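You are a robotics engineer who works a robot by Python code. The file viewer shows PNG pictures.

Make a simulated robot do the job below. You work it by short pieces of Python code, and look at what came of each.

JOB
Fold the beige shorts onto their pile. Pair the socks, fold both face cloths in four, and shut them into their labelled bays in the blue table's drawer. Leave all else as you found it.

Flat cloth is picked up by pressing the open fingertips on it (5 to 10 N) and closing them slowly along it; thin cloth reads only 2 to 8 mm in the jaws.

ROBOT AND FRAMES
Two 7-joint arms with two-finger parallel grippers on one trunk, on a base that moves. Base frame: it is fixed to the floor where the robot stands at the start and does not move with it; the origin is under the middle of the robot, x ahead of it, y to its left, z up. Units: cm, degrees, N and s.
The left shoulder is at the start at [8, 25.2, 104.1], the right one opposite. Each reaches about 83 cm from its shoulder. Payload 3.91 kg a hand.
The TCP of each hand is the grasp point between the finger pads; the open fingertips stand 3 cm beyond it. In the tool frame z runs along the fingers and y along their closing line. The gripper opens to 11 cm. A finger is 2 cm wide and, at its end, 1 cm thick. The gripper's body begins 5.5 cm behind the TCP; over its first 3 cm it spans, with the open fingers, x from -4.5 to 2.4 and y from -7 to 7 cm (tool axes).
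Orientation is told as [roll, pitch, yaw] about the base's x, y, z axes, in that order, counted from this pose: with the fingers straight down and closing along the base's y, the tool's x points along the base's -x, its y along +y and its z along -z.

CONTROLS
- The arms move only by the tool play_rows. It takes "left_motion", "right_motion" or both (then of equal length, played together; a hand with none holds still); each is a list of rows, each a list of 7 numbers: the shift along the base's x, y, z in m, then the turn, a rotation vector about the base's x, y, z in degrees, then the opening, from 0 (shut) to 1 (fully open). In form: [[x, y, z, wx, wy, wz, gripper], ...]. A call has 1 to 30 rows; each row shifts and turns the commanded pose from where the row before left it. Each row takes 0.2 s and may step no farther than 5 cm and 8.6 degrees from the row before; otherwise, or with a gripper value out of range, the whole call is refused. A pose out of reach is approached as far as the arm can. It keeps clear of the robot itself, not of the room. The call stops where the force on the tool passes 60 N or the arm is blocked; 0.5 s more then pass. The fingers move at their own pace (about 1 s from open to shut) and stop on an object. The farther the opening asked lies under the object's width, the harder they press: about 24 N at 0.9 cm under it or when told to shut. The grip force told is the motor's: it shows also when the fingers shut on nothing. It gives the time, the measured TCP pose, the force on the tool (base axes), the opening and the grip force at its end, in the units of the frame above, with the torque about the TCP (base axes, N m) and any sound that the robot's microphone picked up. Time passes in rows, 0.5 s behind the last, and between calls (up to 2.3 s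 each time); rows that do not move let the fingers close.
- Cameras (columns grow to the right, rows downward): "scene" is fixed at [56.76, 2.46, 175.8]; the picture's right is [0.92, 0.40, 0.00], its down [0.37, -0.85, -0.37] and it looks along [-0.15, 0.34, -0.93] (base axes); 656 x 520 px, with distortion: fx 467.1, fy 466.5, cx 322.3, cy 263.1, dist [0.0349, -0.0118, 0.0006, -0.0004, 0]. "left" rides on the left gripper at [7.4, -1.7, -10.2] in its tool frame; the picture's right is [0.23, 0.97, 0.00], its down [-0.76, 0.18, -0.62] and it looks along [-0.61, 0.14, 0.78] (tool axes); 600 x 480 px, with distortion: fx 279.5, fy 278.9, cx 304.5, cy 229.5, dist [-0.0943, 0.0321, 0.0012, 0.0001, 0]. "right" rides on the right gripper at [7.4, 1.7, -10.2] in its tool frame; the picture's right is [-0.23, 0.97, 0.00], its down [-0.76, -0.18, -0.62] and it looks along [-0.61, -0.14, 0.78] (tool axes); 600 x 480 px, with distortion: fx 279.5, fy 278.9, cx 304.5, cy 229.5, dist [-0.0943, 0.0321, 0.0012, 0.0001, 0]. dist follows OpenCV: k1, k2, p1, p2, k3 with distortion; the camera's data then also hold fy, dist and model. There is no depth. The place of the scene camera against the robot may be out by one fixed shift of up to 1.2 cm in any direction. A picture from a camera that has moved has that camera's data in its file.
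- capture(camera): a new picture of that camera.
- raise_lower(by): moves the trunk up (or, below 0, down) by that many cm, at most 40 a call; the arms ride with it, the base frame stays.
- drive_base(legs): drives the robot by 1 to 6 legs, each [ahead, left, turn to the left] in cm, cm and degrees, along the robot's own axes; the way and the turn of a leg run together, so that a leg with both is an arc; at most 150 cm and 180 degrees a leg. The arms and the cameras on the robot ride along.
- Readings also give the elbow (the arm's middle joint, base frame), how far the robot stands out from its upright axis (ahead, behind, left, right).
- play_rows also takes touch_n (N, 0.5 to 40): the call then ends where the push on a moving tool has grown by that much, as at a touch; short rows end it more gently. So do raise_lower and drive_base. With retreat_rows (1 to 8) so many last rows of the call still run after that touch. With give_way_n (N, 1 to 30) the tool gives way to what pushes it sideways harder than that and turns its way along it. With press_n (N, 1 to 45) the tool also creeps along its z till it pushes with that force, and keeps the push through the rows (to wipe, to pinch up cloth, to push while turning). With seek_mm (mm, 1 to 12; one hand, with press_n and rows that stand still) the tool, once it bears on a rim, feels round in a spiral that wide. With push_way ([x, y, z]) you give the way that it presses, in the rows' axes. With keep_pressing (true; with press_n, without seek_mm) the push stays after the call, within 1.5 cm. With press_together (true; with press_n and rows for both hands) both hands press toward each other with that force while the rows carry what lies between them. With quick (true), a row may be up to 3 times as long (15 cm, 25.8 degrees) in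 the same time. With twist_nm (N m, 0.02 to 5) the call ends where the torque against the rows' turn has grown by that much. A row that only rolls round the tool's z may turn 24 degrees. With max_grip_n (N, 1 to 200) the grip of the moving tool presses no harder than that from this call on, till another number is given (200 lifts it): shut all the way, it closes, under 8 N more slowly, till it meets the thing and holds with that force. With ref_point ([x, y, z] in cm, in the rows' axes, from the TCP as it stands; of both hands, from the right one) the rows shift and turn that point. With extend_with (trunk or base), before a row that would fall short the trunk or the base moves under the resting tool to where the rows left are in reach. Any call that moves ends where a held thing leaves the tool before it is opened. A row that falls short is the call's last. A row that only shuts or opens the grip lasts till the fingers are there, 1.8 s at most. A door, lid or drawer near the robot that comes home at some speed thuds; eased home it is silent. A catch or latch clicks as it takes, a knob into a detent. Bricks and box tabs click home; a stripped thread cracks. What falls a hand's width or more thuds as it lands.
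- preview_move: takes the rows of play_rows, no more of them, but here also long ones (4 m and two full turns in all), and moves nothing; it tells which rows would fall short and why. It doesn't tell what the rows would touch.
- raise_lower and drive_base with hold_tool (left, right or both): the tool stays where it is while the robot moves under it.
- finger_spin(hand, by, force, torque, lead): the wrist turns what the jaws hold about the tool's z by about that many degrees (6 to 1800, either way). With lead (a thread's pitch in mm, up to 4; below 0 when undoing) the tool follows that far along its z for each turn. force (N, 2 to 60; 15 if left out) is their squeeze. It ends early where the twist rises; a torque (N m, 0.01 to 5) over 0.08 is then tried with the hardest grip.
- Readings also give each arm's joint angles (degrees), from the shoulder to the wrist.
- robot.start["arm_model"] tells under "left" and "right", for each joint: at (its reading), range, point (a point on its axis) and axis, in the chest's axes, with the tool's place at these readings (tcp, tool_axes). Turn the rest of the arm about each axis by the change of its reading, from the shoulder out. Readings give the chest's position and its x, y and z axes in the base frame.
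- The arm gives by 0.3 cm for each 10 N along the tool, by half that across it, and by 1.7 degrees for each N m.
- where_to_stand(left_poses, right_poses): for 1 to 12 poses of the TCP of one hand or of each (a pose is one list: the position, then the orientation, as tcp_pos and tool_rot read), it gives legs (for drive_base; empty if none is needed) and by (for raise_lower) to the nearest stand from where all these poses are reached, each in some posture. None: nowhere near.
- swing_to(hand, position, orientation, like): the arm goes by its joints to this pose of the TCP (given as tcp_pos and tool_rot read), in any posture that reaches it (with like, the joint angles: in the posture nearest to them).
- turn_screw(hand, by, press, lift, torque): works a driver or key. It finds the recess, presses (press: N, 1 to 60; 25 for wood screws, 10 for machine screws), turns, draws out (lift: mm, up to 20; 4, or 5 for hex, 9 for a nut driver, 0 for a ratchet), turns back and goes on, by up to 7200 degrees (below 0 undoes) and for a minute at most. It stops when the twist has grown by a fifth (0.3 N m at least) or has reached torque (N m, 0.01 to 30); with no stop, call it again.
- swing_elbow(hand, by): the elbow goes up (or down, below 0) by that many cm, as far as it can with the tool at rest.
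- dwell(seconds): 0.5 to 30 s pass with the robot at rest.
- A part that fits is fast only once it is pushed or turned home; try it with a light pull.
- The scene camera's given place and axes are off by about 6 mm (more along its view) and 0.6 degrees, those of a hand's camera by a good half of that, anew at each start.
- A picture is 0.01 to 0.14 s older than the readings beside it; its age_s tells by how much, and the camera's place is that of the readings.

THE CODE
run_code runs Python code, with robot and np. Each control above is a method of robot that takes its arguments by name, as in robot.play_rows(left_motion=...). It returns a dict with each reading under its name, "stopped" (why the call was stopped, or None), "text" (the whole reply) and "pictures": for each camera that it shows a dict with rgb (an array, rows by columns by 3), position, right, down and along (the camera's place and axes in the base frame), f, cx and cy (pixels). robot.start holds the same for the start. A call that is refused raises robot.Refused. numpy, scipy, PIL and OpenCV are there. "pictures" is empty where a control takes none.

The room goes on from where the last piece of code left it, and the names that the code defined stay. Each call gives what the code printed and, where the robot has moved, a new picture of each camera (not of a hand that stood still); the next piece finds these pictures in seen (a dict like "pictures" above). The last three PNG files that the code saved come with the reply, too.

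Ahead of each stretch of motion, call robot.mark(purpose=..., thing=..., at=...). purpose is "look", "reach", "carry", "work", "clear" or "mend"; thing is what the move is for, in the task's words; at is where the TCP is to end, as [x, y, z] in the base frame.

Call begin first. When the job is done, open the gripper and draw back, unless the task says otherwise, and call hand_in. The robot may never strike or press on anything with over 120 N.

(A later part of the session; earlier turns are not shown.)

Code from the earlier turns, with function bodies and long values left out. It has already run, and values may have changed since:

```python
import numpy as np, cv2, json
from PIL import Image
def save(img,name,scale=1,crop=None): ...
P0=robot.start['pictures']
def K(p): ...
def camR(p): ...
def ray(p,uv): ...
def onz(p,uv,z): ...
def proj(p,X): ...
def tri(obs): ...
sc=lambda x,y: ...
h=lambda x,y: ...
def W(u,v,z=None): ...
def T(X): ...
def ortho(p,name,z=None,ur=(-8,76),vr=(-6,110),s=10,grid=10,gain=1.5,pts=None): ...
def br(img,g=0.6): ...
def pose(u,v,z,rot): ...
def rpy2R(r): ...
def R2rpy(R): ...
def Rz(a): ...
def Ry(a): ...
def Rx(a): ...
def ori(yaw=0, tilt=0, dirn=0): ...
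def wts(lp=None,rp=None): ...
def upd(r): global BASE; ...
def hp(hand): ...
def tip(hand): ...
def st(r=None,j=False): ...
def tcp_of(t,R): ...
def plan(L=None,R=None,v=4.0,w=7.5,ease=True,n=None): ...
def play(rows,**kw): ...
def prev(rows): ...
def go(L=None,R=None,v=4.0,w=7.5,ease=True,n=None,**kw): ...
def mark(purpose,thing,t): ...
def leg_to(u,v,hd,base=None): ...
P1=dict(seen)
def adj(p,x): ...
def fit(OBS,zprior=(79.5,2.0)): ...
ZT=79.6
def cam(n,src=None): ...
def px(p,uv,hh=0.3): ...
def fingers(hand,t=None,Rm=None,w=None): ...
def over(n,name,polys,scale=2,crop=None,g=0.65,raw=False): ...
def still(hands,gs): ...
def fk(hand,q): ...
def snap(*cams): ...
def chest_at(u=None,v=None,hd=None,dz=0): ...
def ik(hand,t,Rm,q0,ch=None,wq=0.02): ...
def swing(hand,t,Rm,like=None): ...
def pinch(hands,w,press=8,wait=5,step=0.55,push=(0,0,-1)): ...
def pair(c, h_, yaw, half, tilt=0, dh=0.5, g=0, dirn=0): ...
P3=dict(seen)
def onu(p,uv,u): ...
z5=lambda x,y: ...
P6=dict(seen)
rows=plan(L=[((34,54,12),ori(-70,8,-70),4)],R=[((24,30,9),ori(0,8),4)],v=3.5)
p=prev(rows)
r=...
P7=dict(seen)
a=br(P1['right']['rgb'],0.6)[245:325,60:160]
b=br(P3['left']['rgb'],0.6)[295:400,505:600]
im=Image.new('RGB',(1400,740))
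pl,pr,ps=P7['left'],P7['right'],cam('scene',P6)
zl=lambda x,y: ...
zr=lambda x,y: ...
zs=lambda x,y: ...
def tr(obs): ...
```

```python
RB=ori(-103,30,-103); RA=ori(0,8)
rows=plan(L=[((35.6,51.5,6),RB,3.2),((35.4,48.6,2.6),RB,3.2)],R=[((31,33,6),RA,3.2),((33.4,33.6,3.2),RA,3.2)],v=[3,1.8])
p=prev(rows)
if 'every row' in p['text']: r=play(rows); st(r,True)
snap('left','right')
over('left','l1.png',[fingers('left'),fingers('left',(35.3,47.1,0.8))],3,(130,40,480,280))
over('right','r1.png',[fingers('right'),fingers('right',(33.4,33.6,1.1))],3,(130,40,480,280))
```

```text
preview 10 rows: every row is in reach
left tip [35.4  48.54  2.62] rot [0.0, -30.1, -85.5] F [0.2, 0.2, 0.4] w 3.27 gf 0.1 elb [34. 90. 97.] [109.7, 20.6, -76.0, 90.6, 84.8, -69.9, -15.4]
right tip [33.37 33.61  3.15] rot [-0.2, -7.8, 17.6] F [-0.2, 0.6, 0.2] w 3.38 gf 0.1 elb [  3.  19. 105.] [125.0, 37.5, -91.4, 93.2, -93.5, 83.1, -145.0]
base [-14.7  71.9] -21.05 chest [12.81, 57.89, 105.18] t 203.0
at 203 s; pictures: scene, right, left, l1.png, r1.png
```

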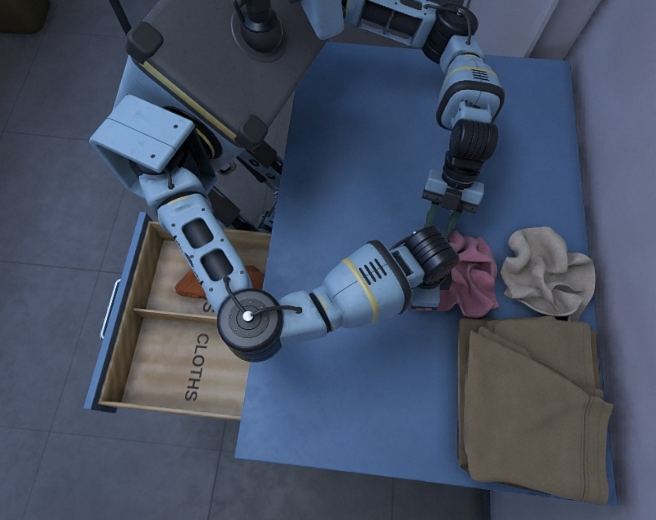

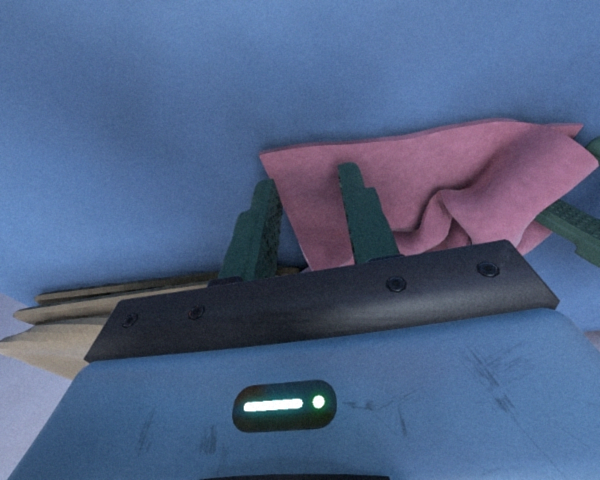

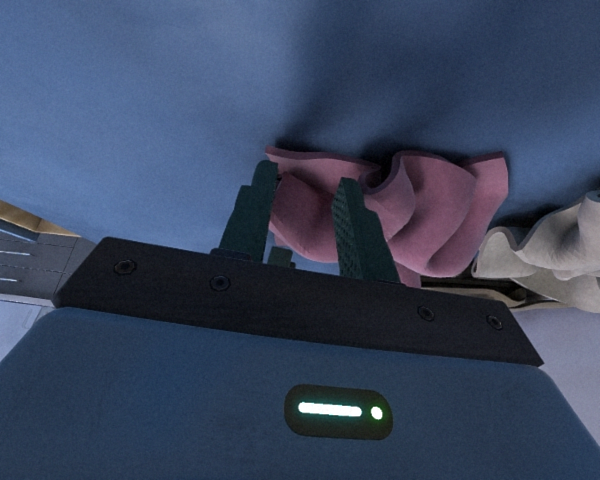

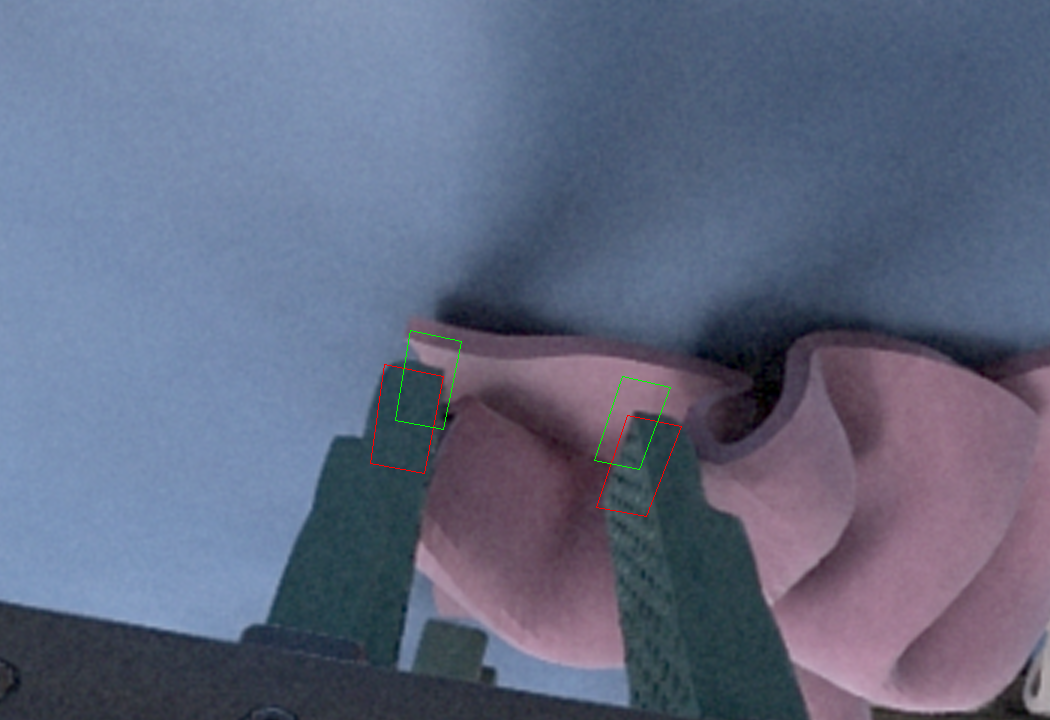

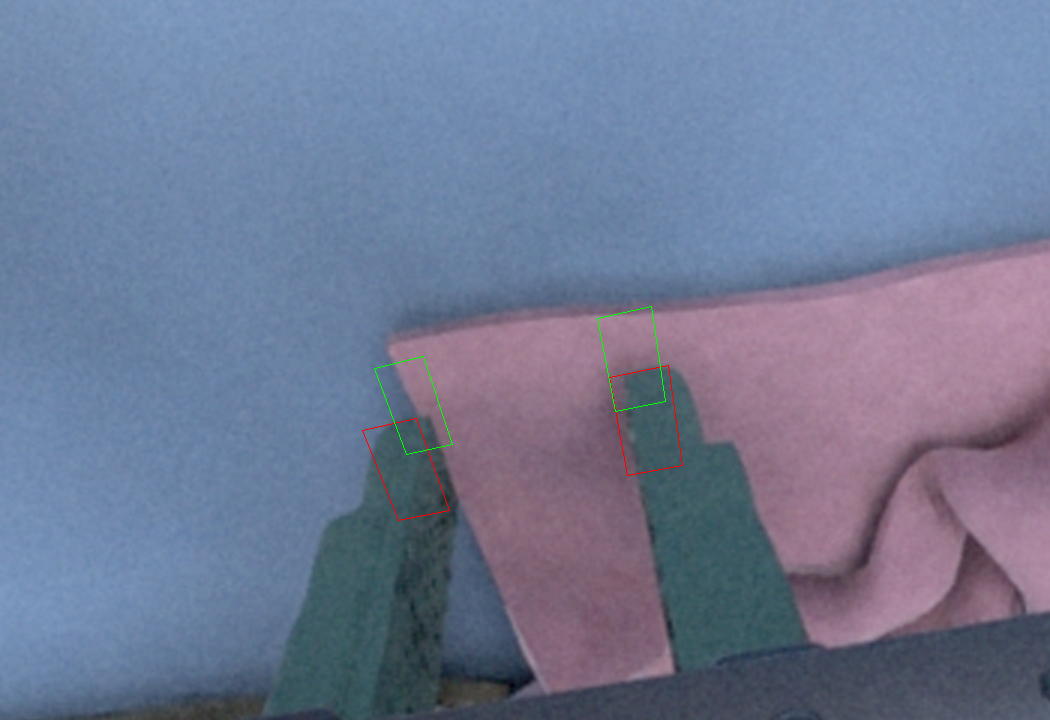

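```python
go(L=[((35.3,47.1,1.2),None)],R=[((33.9,34.2,1.5),None)],v=1.2)
pinch(['left','right'],3.2,press=7,wait=4,step=0.65)
mark('work','pink face cloth',(30,40,12))
go(L=[((34.5,52,5),RB,0)],R=[((33.5,34.5,4),None,0)],v=1.6)
```

```text
left tip [35.33 47.15  1.16] rot [0.0, -30.0, -85.5] F [0.2, 0.4, 0.6] w 3.17 gf 0.1 elb [34. 88. 96.] 
right tip [33.92 34.17  1.45] rot [-0.2, -7.8, 17.5] F [0.3, 0.5, 0.5] w 3.08 gf 0.1 elb [  4.  19. 104.] 
base [-14.7  71.9] -21.05 chest [12.81, 57.88, 105.18] t 204.5
pressed [('left', array([35.33, 47.15,  0.93]), [0.8, 0.5, 6.2]), ('right', array([33.93, 34.19,  1.18]), [-0.6, -0.8, 7.6])]
left tip [35.29 47.12  1.08] rot [0.2, -30.2, -85.5] F [0.4, 0.3, 6.9] w 0.75 gf 15.8 elb [34. 88. 96.] 
right tip [33.95 34.29  1.2 ] rot [-0.3, -8.4, 17.7] F [-1.1, 0.7, 6.9] w 0.78 gf 4.7 elb [  4.  19. 104.] 
base [-14.7  71.9] -21.05 chest [12.71, 57.92, 105.18] t 212.5
left tip [34.52 51.98  4.54] rot [0.0, -30.0, -85.9] F [0.3, 0.1, 0.1] w 0.5 gf 23.9 elb [34. 93. 98.] 
right tip [33.44 34.41  3.64] rot [-0.4, -8.2, 17.7] F [0.5, 0.7, 0.3] w 0.25 gf 23.1 elb [  4.  19. 105.] 
base [-14.7  71.9] -21.05 chest [12.8, 57.9, 105.15] t 214.4
at 214 s; pictures: scene, right, left
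```

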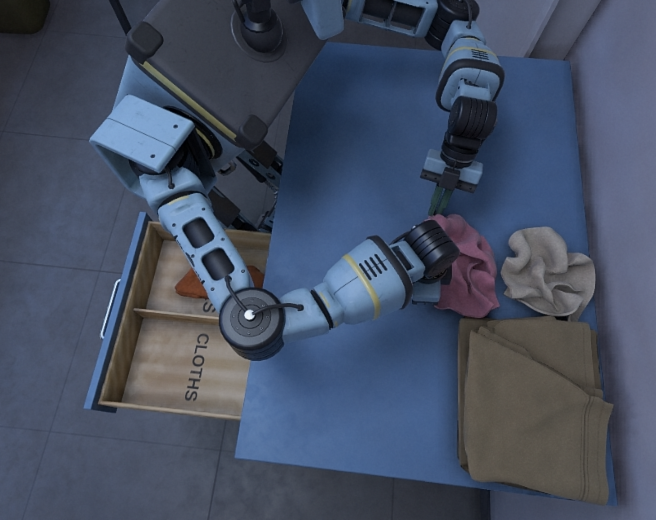

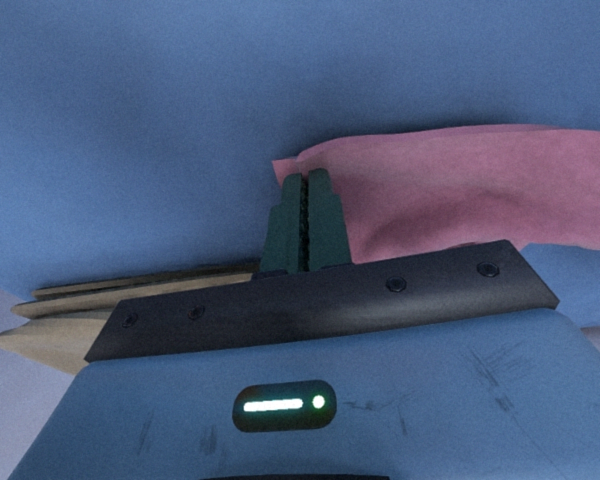

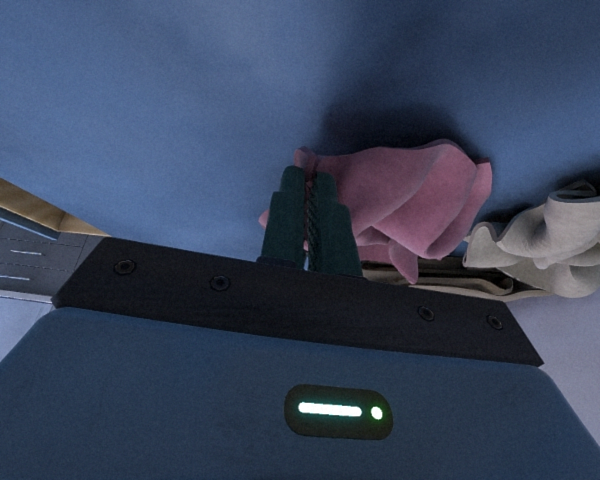

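```python
snap('right','left')
save(br(seen['right']['rgb'],0.6),'r1.png',5,(230,100,480,280))
save(br(seen['left']['rgb'],0.6),'l1.png',5,(240,110,510,300))
print([px(cam('right'),(273,161),z) for z in (0.9,2,3.5)])
```

```text
[array([33. , 32.6]), array([32.3, 32.9]), array([31.4, 33.3])]
at 215 s; pictures: r1.png, l1.png
```

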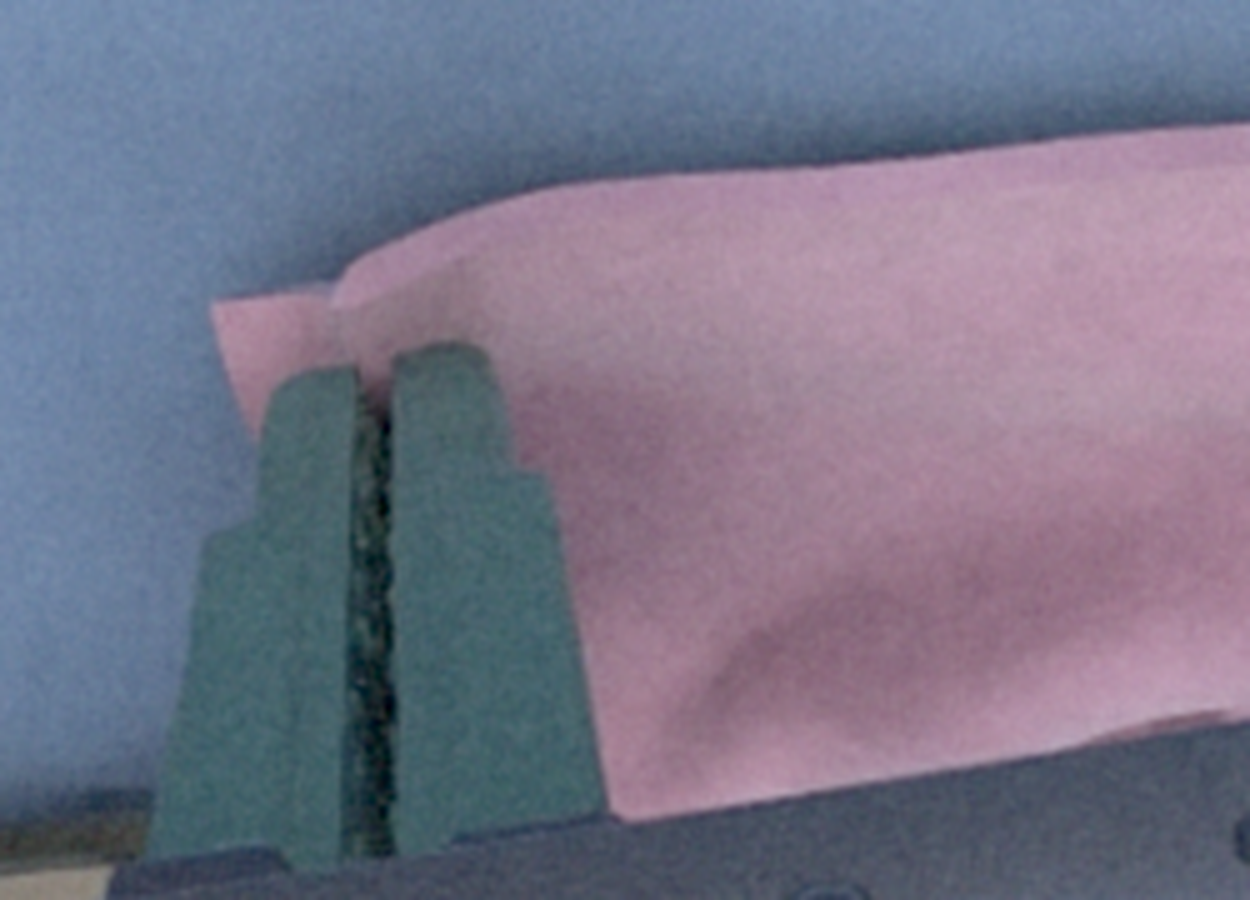

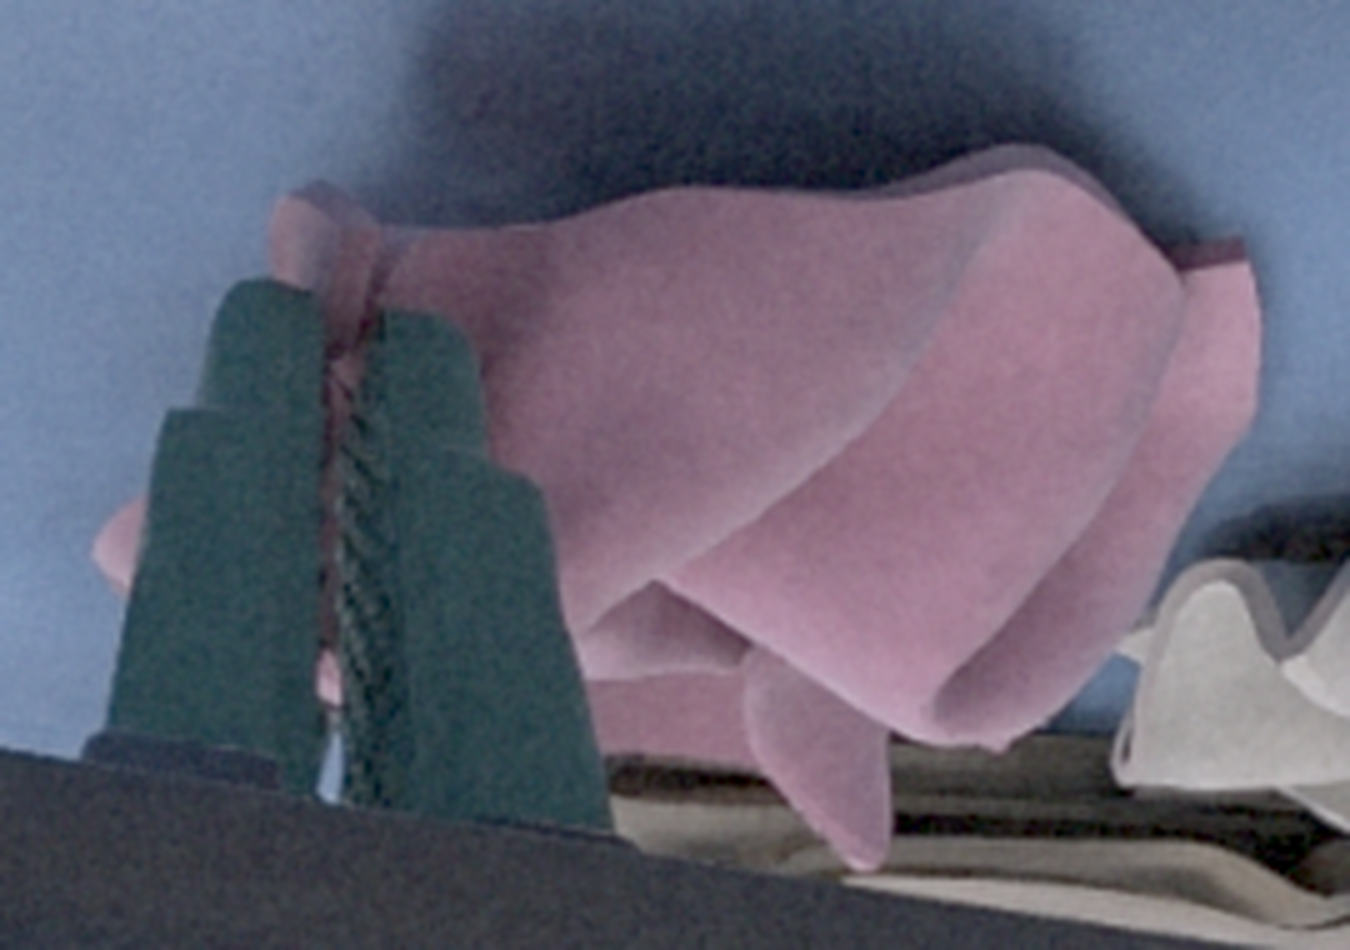

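```python
rows=plan(L=[((33.5,57,16),ori(-103,24,-100),0),((33,64,29),ori(-100,18,-90),0)],R=[((32.5,38,15.8),ori(0,8),0),((32.5,44,29.3),ori(0,12),0)],v=2.5)
p=prev(rows)
if 'every row' in p['text']: r=play(rows); st(r,True)
```

```text
preview 13 rows: every row is in reach
left tip [32.95 63.99 29.11] rot [2.9, -17.9, -82.6] F [1.0, -3.7, -0.3] w 0.47 gf 23.9 elb [ 33.  97. 113.] [138.0, 32.2, -63.1, 99.6, 108.6, -102.9, -3.3]
right tip [32.54 44.22 29.38] rot [0.3, -11.9, 17.3] F [-1.1, 4.6, 0.1] w 0.25 gf 24.5 elb [  7.  26. 118.] [148.3, 22.7, -79.1, 83.5, -76.6, 103.3, -136.1]
base [-14.7  71.9] -21.05 chest [12.8, 57.89, 105.24] t 217.7
at 218 s; pictures: scene, right, left
```

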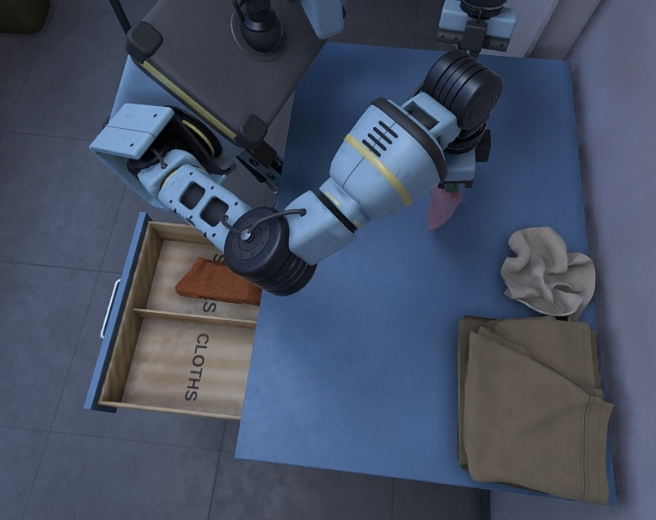

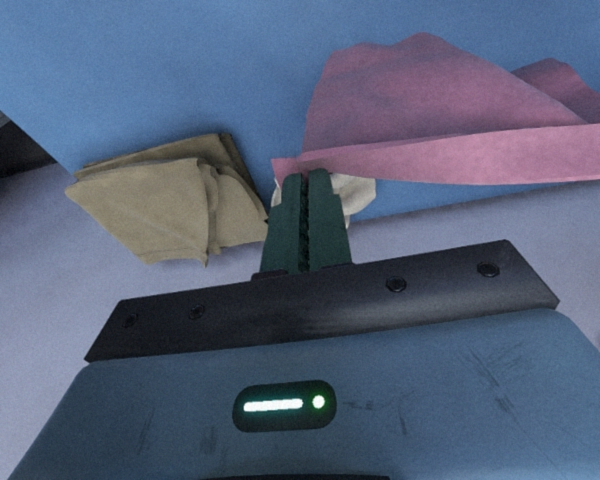

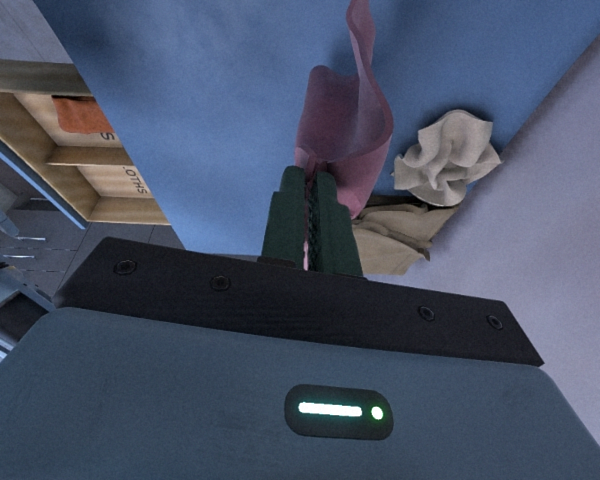

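```python
snap('right','left','scene'); P8=dict(seen)
save(br(seen['right']['rgb'],0.6),'r1.png',3.6,(250,0,600,220))
save(br(seen['left']['rgb'],0.6),'l1.png',4.5,(250,0,450,240))
ps=cam('scene')
print(tr([(ps,(428.5,231)),(cam('right'),(333,53))]),tr([(ps,(428.5,231)),(cam('right'),(424,33))]),tr([(ps,(428.5,231)),(cam('right'),(552,59))]))
save(br(seen['scene']['rgb'],0.6),'s1.png',8,(400,160,500,250))
```

```text
(array([34.5, 48.5,  3.5]), [0.22, 0.22]) (array([ 44.3,  70. , -33.6]), [3.8, 3.8]) (array([19.3, 28.1, 55.2]), [6.82, 6.82])
at 220 s; pictures: r1.png, l1.png, s1.png
```

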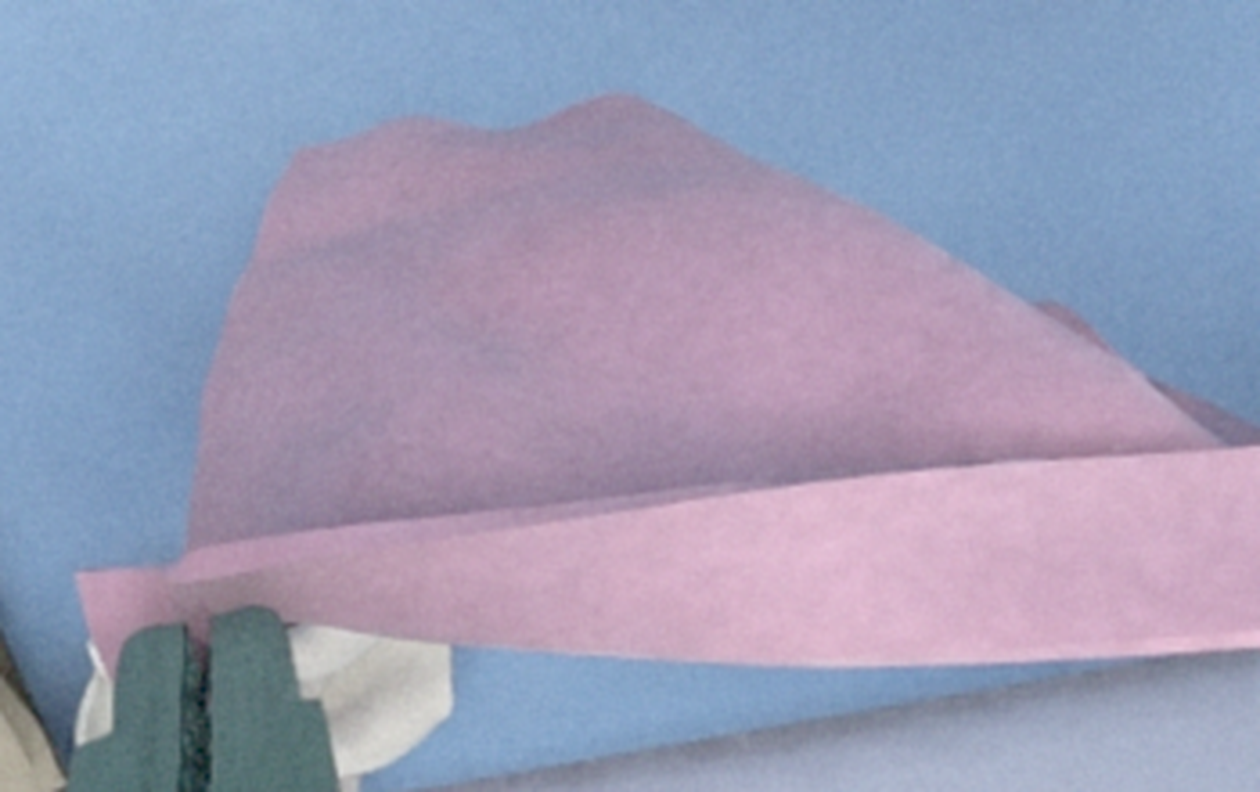

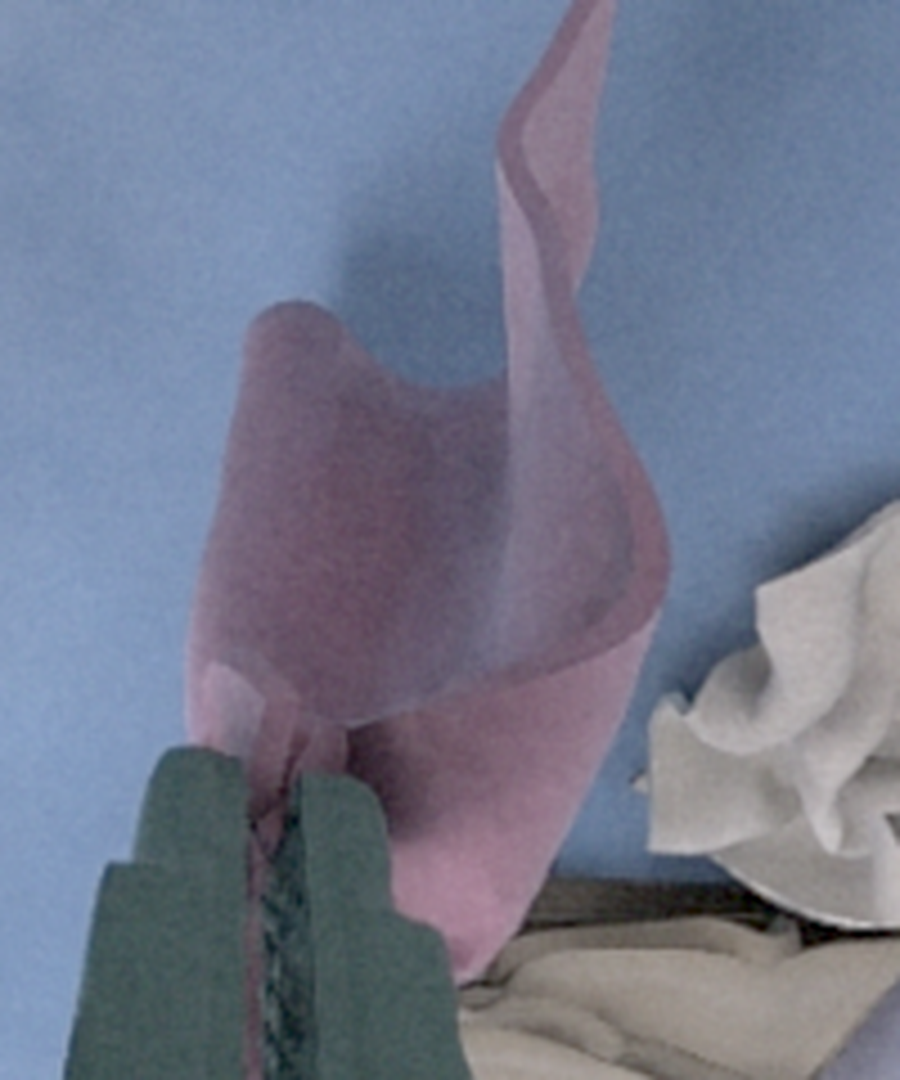

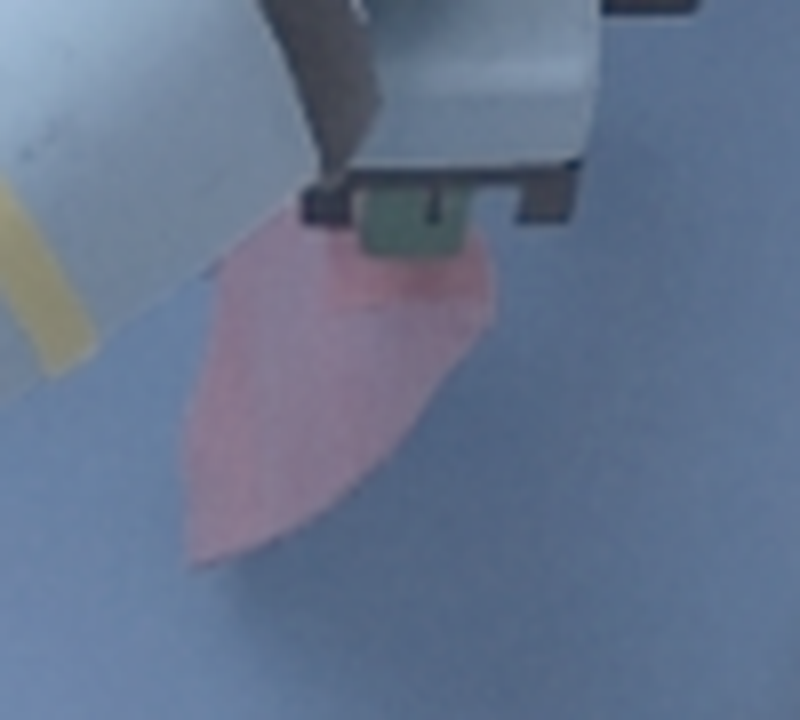

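```python
def two(u,v,h_,sp,Rl,Rr_,dh=0.2,g=0): return ((u,v+sp/2,h_),Rl,g),((u,v-sp/2,h_+dh),Rr_,g)
wp=[two(44,52,28.5,19.4,ori(-100,18,-70),ori(0,22)),two(43,52,25,19.4,ori(-100,18,-75),ori(0,20)),two(31,52,12.5,19.4,ori(-102,22,-95),ori(0,12)),two(22,52,4.5,19.4,ori(-103,28,-103),ori(0,8)),two(18.5,52,2.2,19.4,ori(-103,30,-103),ori(0,8))]
rows=plan(L=[a for a,b in wp],R=[b for a,b in wp],v=[2.5,2.5,2.8,2.5,1.8])
p=prev(rows)
if 'every row' in p['text']: r=play(rows); st(r,True)
snap('scene'); ortho(cam('scene'),'o0.png',z=ZT+0.6,ur=(8,56),vr=(28,76),s=18,grid=5,gain=1.8);
```

```text
preview 21 rows: every row is in reach
left tip [18.58 61.67  2.18] rot [0.0, -29.8, -85.8] F [0.7, -1.4, 0.6] w 0.42 gf 24.1 elb [ 33. 100.  96.] [106.3, 39.1, -79.7, 138.8, 72.6, -70.8, 16.1]
right tip [18.53 42.14  2.38] rot [-0.1, -7.9, 17.4] F [0.1, 2.2, 0.2] w 0.25 gf 23.4 elb [ -1.  16. 105.] [126.3, 45.9, -93.5, 130.8, -96.7, 84.2, -115.7]
base [-14.7  71.9] -21.05 chest [12.83, 57.89, 105.1] t 227.2
at 227 s; pictures: scene, right, left, o0.png
```

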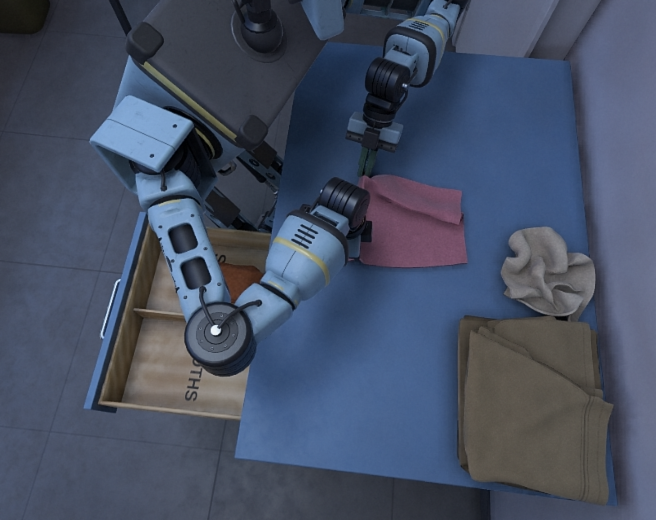

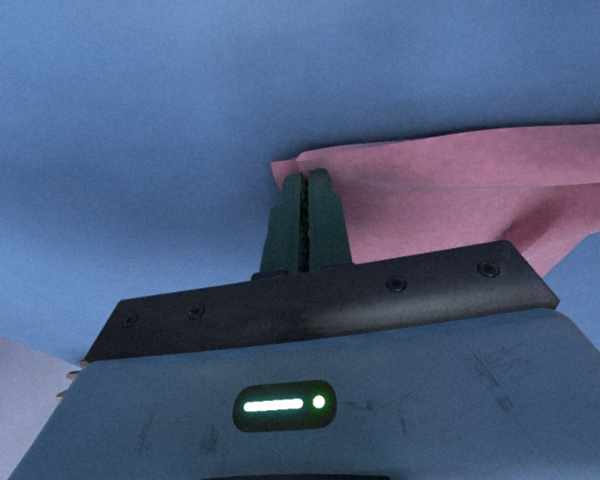

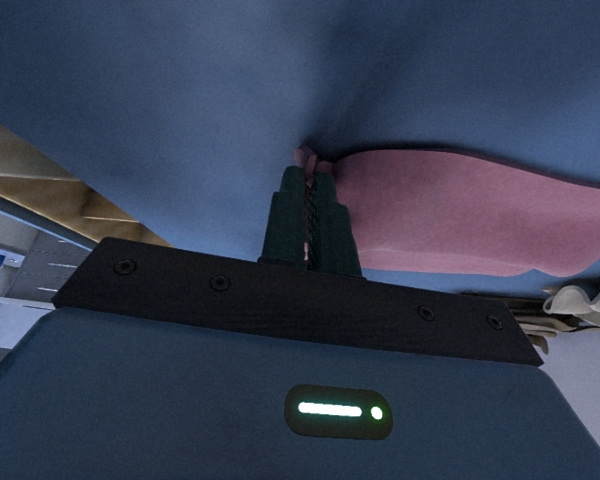

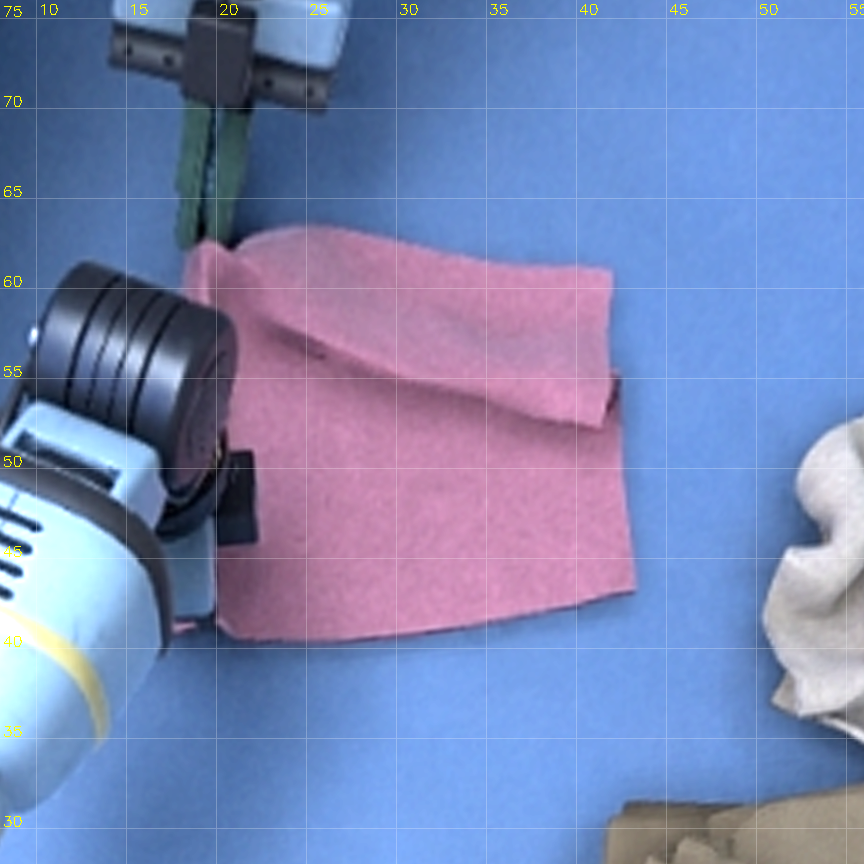

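```python
go(L=[((18.3,61.7,1.15),None)],R=[((18.3,42.1,1.4),None)],v=0.7)
mark('clear','pink face cloth',(20,42,7))
r=play(still(['left','right'],[3.2]))
mark('reach','pink face cloth',(41.3,44.8,1))
rows=plan(L=[((18.5,63,5),ori(-100,26,-100),3.2),((30,63,8),ori(-60,8,-60),2),((40,59.5,4.5),ori(-10,0),1.5)],
          R=[((18.5,42,5),None,3.2),((30,42.5,8),ori(0,8),2),((41.3,44.0,4.5),ori(0,12,20),1.5)],v=[2,3.5,3])
p=prev(rows)
if 'every row' in p['text']: r=play(rows); st(r,True)
snap('scene','left','right')
a=ortho(cam('left'),None,z=ZT+0.5,ur=(12,50),vr=(34,72),s=16,grid=5,gain=1.6); b=ortho(cam('right'),None,z=ZT+0.9,ur=(12,50),vr=(34,72),s=16,grid=5,gain=1.6)
Image.fromarray(np.hstack([a,b])).save('o1.png')
```

```text
left tip [18.41 61.72  1.49] rot [0.3, -30.0, -85.9] F [2.1, 1.3, 10.8] w 0.45 gf 24.1 elb [ 33. 101.  96.] 
right tip [18.27 42.13  1.4 ] rot [-0.2, -7.9, 17.4] F [0.4, 1.9, 2.6] w 0.25 gf 24.1 elb [ -1.  16. 104.] 
base [-14.7  71.9] -21.05 chest [12.79, 57.92, 105.12] t 228.5
preview 16 rows: every row is in reach
left tip [39.81 59.5   3.87] rot [0.0, 0.3, 7.8] F [0.0, 0.0, 0.1] w 1.5 gf 0.0 elb [ 35.  90. 102.] [119.7, 21.4, -81.7, 87.0, 86.2, -96.8, 76.4]
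right tip [41.25 44.07  4.52] rot [4.2, -11.2, 16.8] F [0.0, 0.6, 0.6] w 1.68 gf 0.1 elb [ 11.  26. 105.] [124.9, 19.3, -88.9, 77.8, -92.7, 80.3, -142.0]
base [-14.7  71.9] -21.05 chest [12.83, 57.87, 105.01] t 234.0
at 234 s; pictures: scene, right, left, o1.png
```

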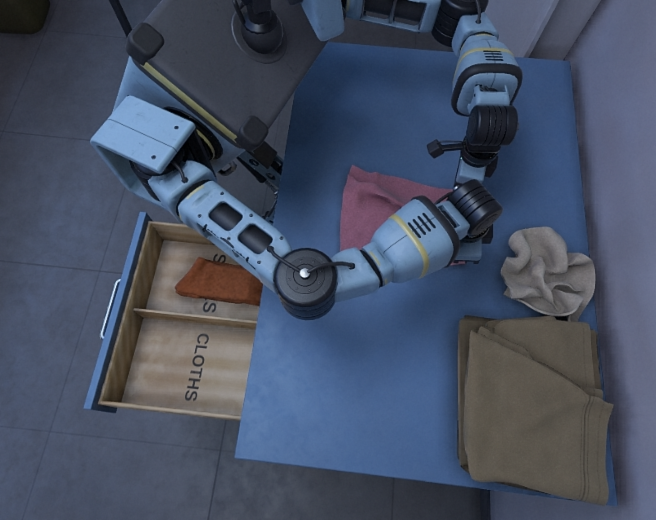

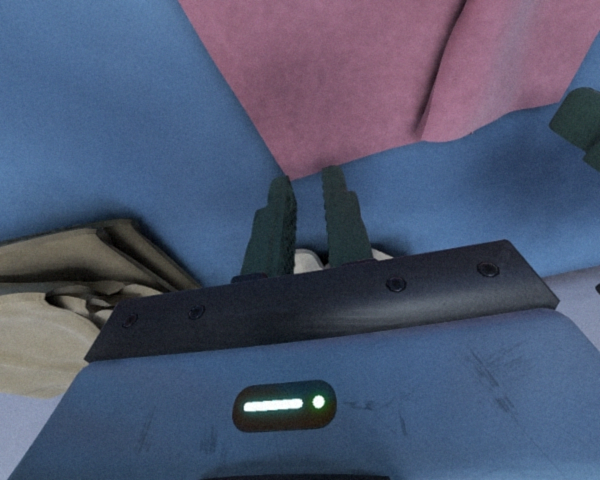

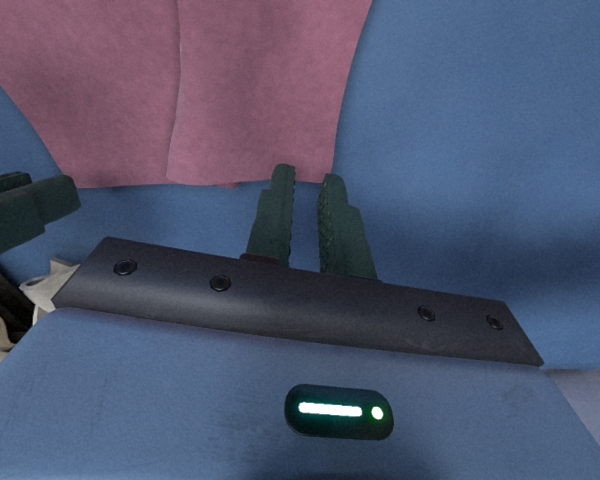

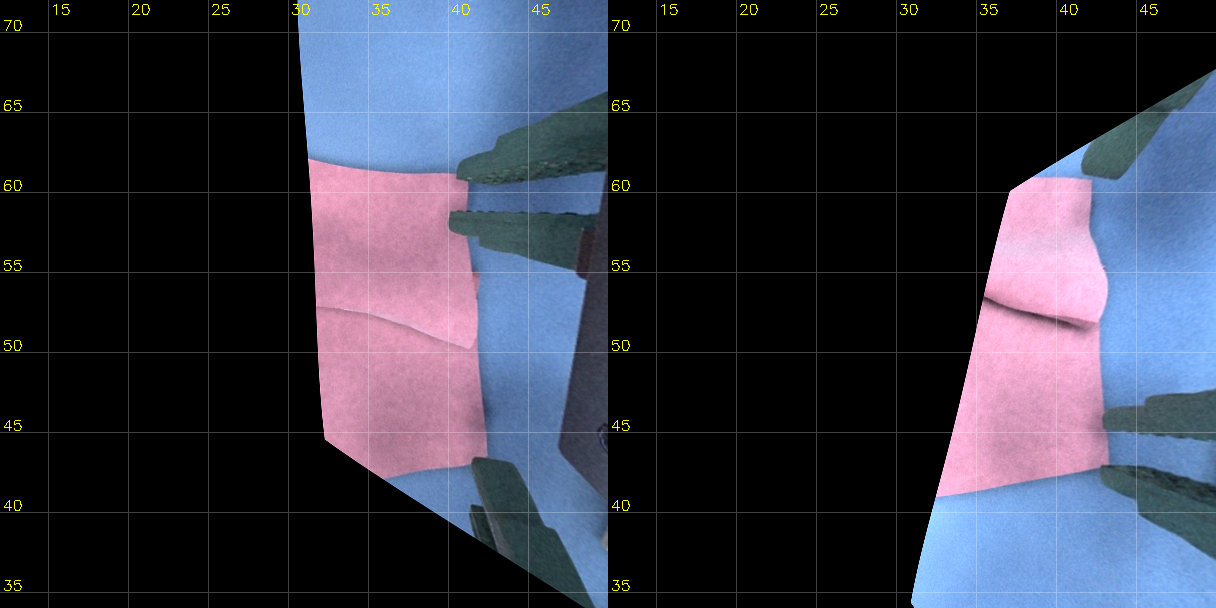

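```python
print('B',px(cam('scene'),(351,165),0.8))
mark('work','pink face cloth',(41.8,41.2,1))
go(L=[((39.6,59.4,0.9),ori(-5,10,-90),0.5)],R=[((41.4,44.6,1.5),ori(0,14,50),0.5)],v=1.5)
r=play(still(['left','right'],[0.5]*5),press_n=3.5,push_way=[0,0,-1]); st(r)
tl,trr=tip('left'),tip('right')
rows=plan(L=[((tl[0]+1.0,tl[1]+5.2,tl[2]),None,0.5)],R=[((trr[0]+0.3,trr[1]-3.8,trr[2]),None,0.5)],v=0.7)
r=play(rows,press_n=3.5,push_way=[0,0,-1]); st(r)
```

```text
B [16.2 64.9]
left tip [39.56 59.36  0.93] rot [-10.0, -1.1, 12.4] F [0.2, 0.1, 0.0] w 0.62 gf 0.0 elb [35. 94. 99.] 
right tip [41.45 44.57  1.51] rot [10.9, -9.1, 16.7] F [0.0, 0.4, 0.9] w 0.45 gf 0.2 elb [ 11.  26. 102.] 
base [-14.7  71.9] -21.05 chest [12.84, 57.87, 105.01] t 235.3
left tip [39.52 59.34  0.64] rot [-10.1, -0.7, 12.3] F [0.6, -0.3, 2.9] w 0.38 gf 0.1 elb [35. 94. 99.] 
right tip [41.44 44.55  1.39] rot [10.8, -9.2, 16.7] F [0.6, 0.3, 3.0] w 0.42 gf 0.1 elb [ 11.  26. 102.] 
base [-14.7  71.9] -21.05 chest [12.8, 57.88, 105.01] t 236.8
left tip [40.58 64.55  0.63] rot [-10.2, -0.8, 12.4] F [0.5, -1.2, 3.6] w 0.35 gf 0.1 elb [34. 98. 99.] 
right tip [41.68 40.84  1.37] rot [11.0, -9.2, 16.8] F [-0.7, 1.6, 4.0] w 0.4 gf 0.1 elb [ 10.  25. 102.] 
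base [-14.7  71.9] -21.05 chest [12.78, 57.88, 104.99] t 239.2
at 239 s; pictures: scene, right, left
```

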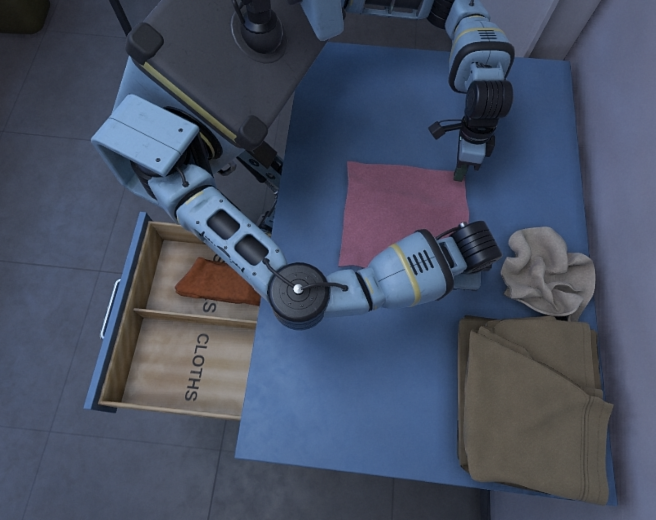

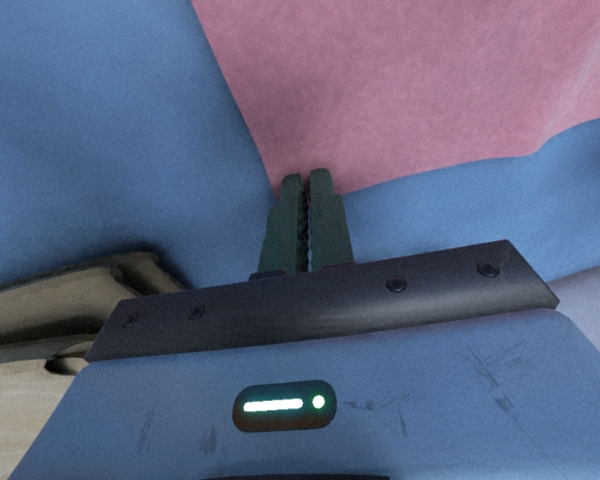

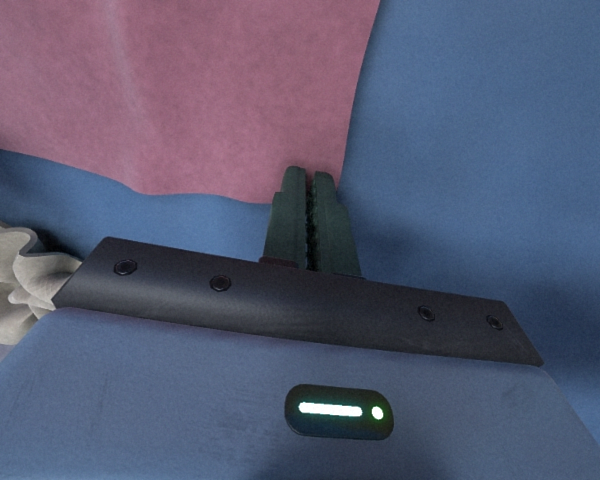

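```python
mark('reach','pink face cloth',(29.4,41.6,1))
rows=plan(L=[((40.5,64.5,4),None,1),((34,64.3,6),ori(-55,0),4),((29.0,64.0,4),ori(-90,0),5.5)],
          R=[((41.6,40.9,4.5),None,1),((35,41.2,6.5),ori(-50,0),4),((29.6,41.6,4.5),ori(-90,0),5.5)],v=[2,3.5,3])
p=prev(rows)
if 'every row' in p['text']: r=play(rows); st(r,True)
snap('scene','left','right')
a=ortho(cam('left'),None,z=ZT+0.5,ur=(12,50),vr=(34,72),s=16,grid=5,gain=1.6); b=ortho(cam('right'),None,z=ZT+0.9,ur=(12,50),vr=(34,72),s=16,grid=5,gain=1.6)
Image.fromarray(np.hstack([a,b])).save('o1.png')
ortho(cam('scene'),'o0.png',z=ZT+0.6,ur=(12,50),vr=(34,72),s=18,grid=5,gain=1.8);
```

```text
preview 16 rows: every row is in reach
left tip [28.99 63.99  3.82] rot [0.3, 0.0, -72.8] F [0.0, -0.1, 0.2] w 5.42 gf 0.0 elb [ 35.  94. 101.] [116.8, 28.5, -80.2, 115.0, 87.2, -98.5, 16.4]
right tip [29.65 41.5   4.37] rot [0.0, 0.1, -72.5] F [0.2, 0.4, 0.9] w 5.47 gf 0.1 elb [  6.  21. 106.] [126.5, 30.7, -90.9, 98.4, -87.2, 90.2, -43.3]
base [-14.7  71.9] -21.05 chest [12.79, 57.91, 105.19] t 243.0
at 243 s; pictures: scene, right, left, o1.png, o0.png
```

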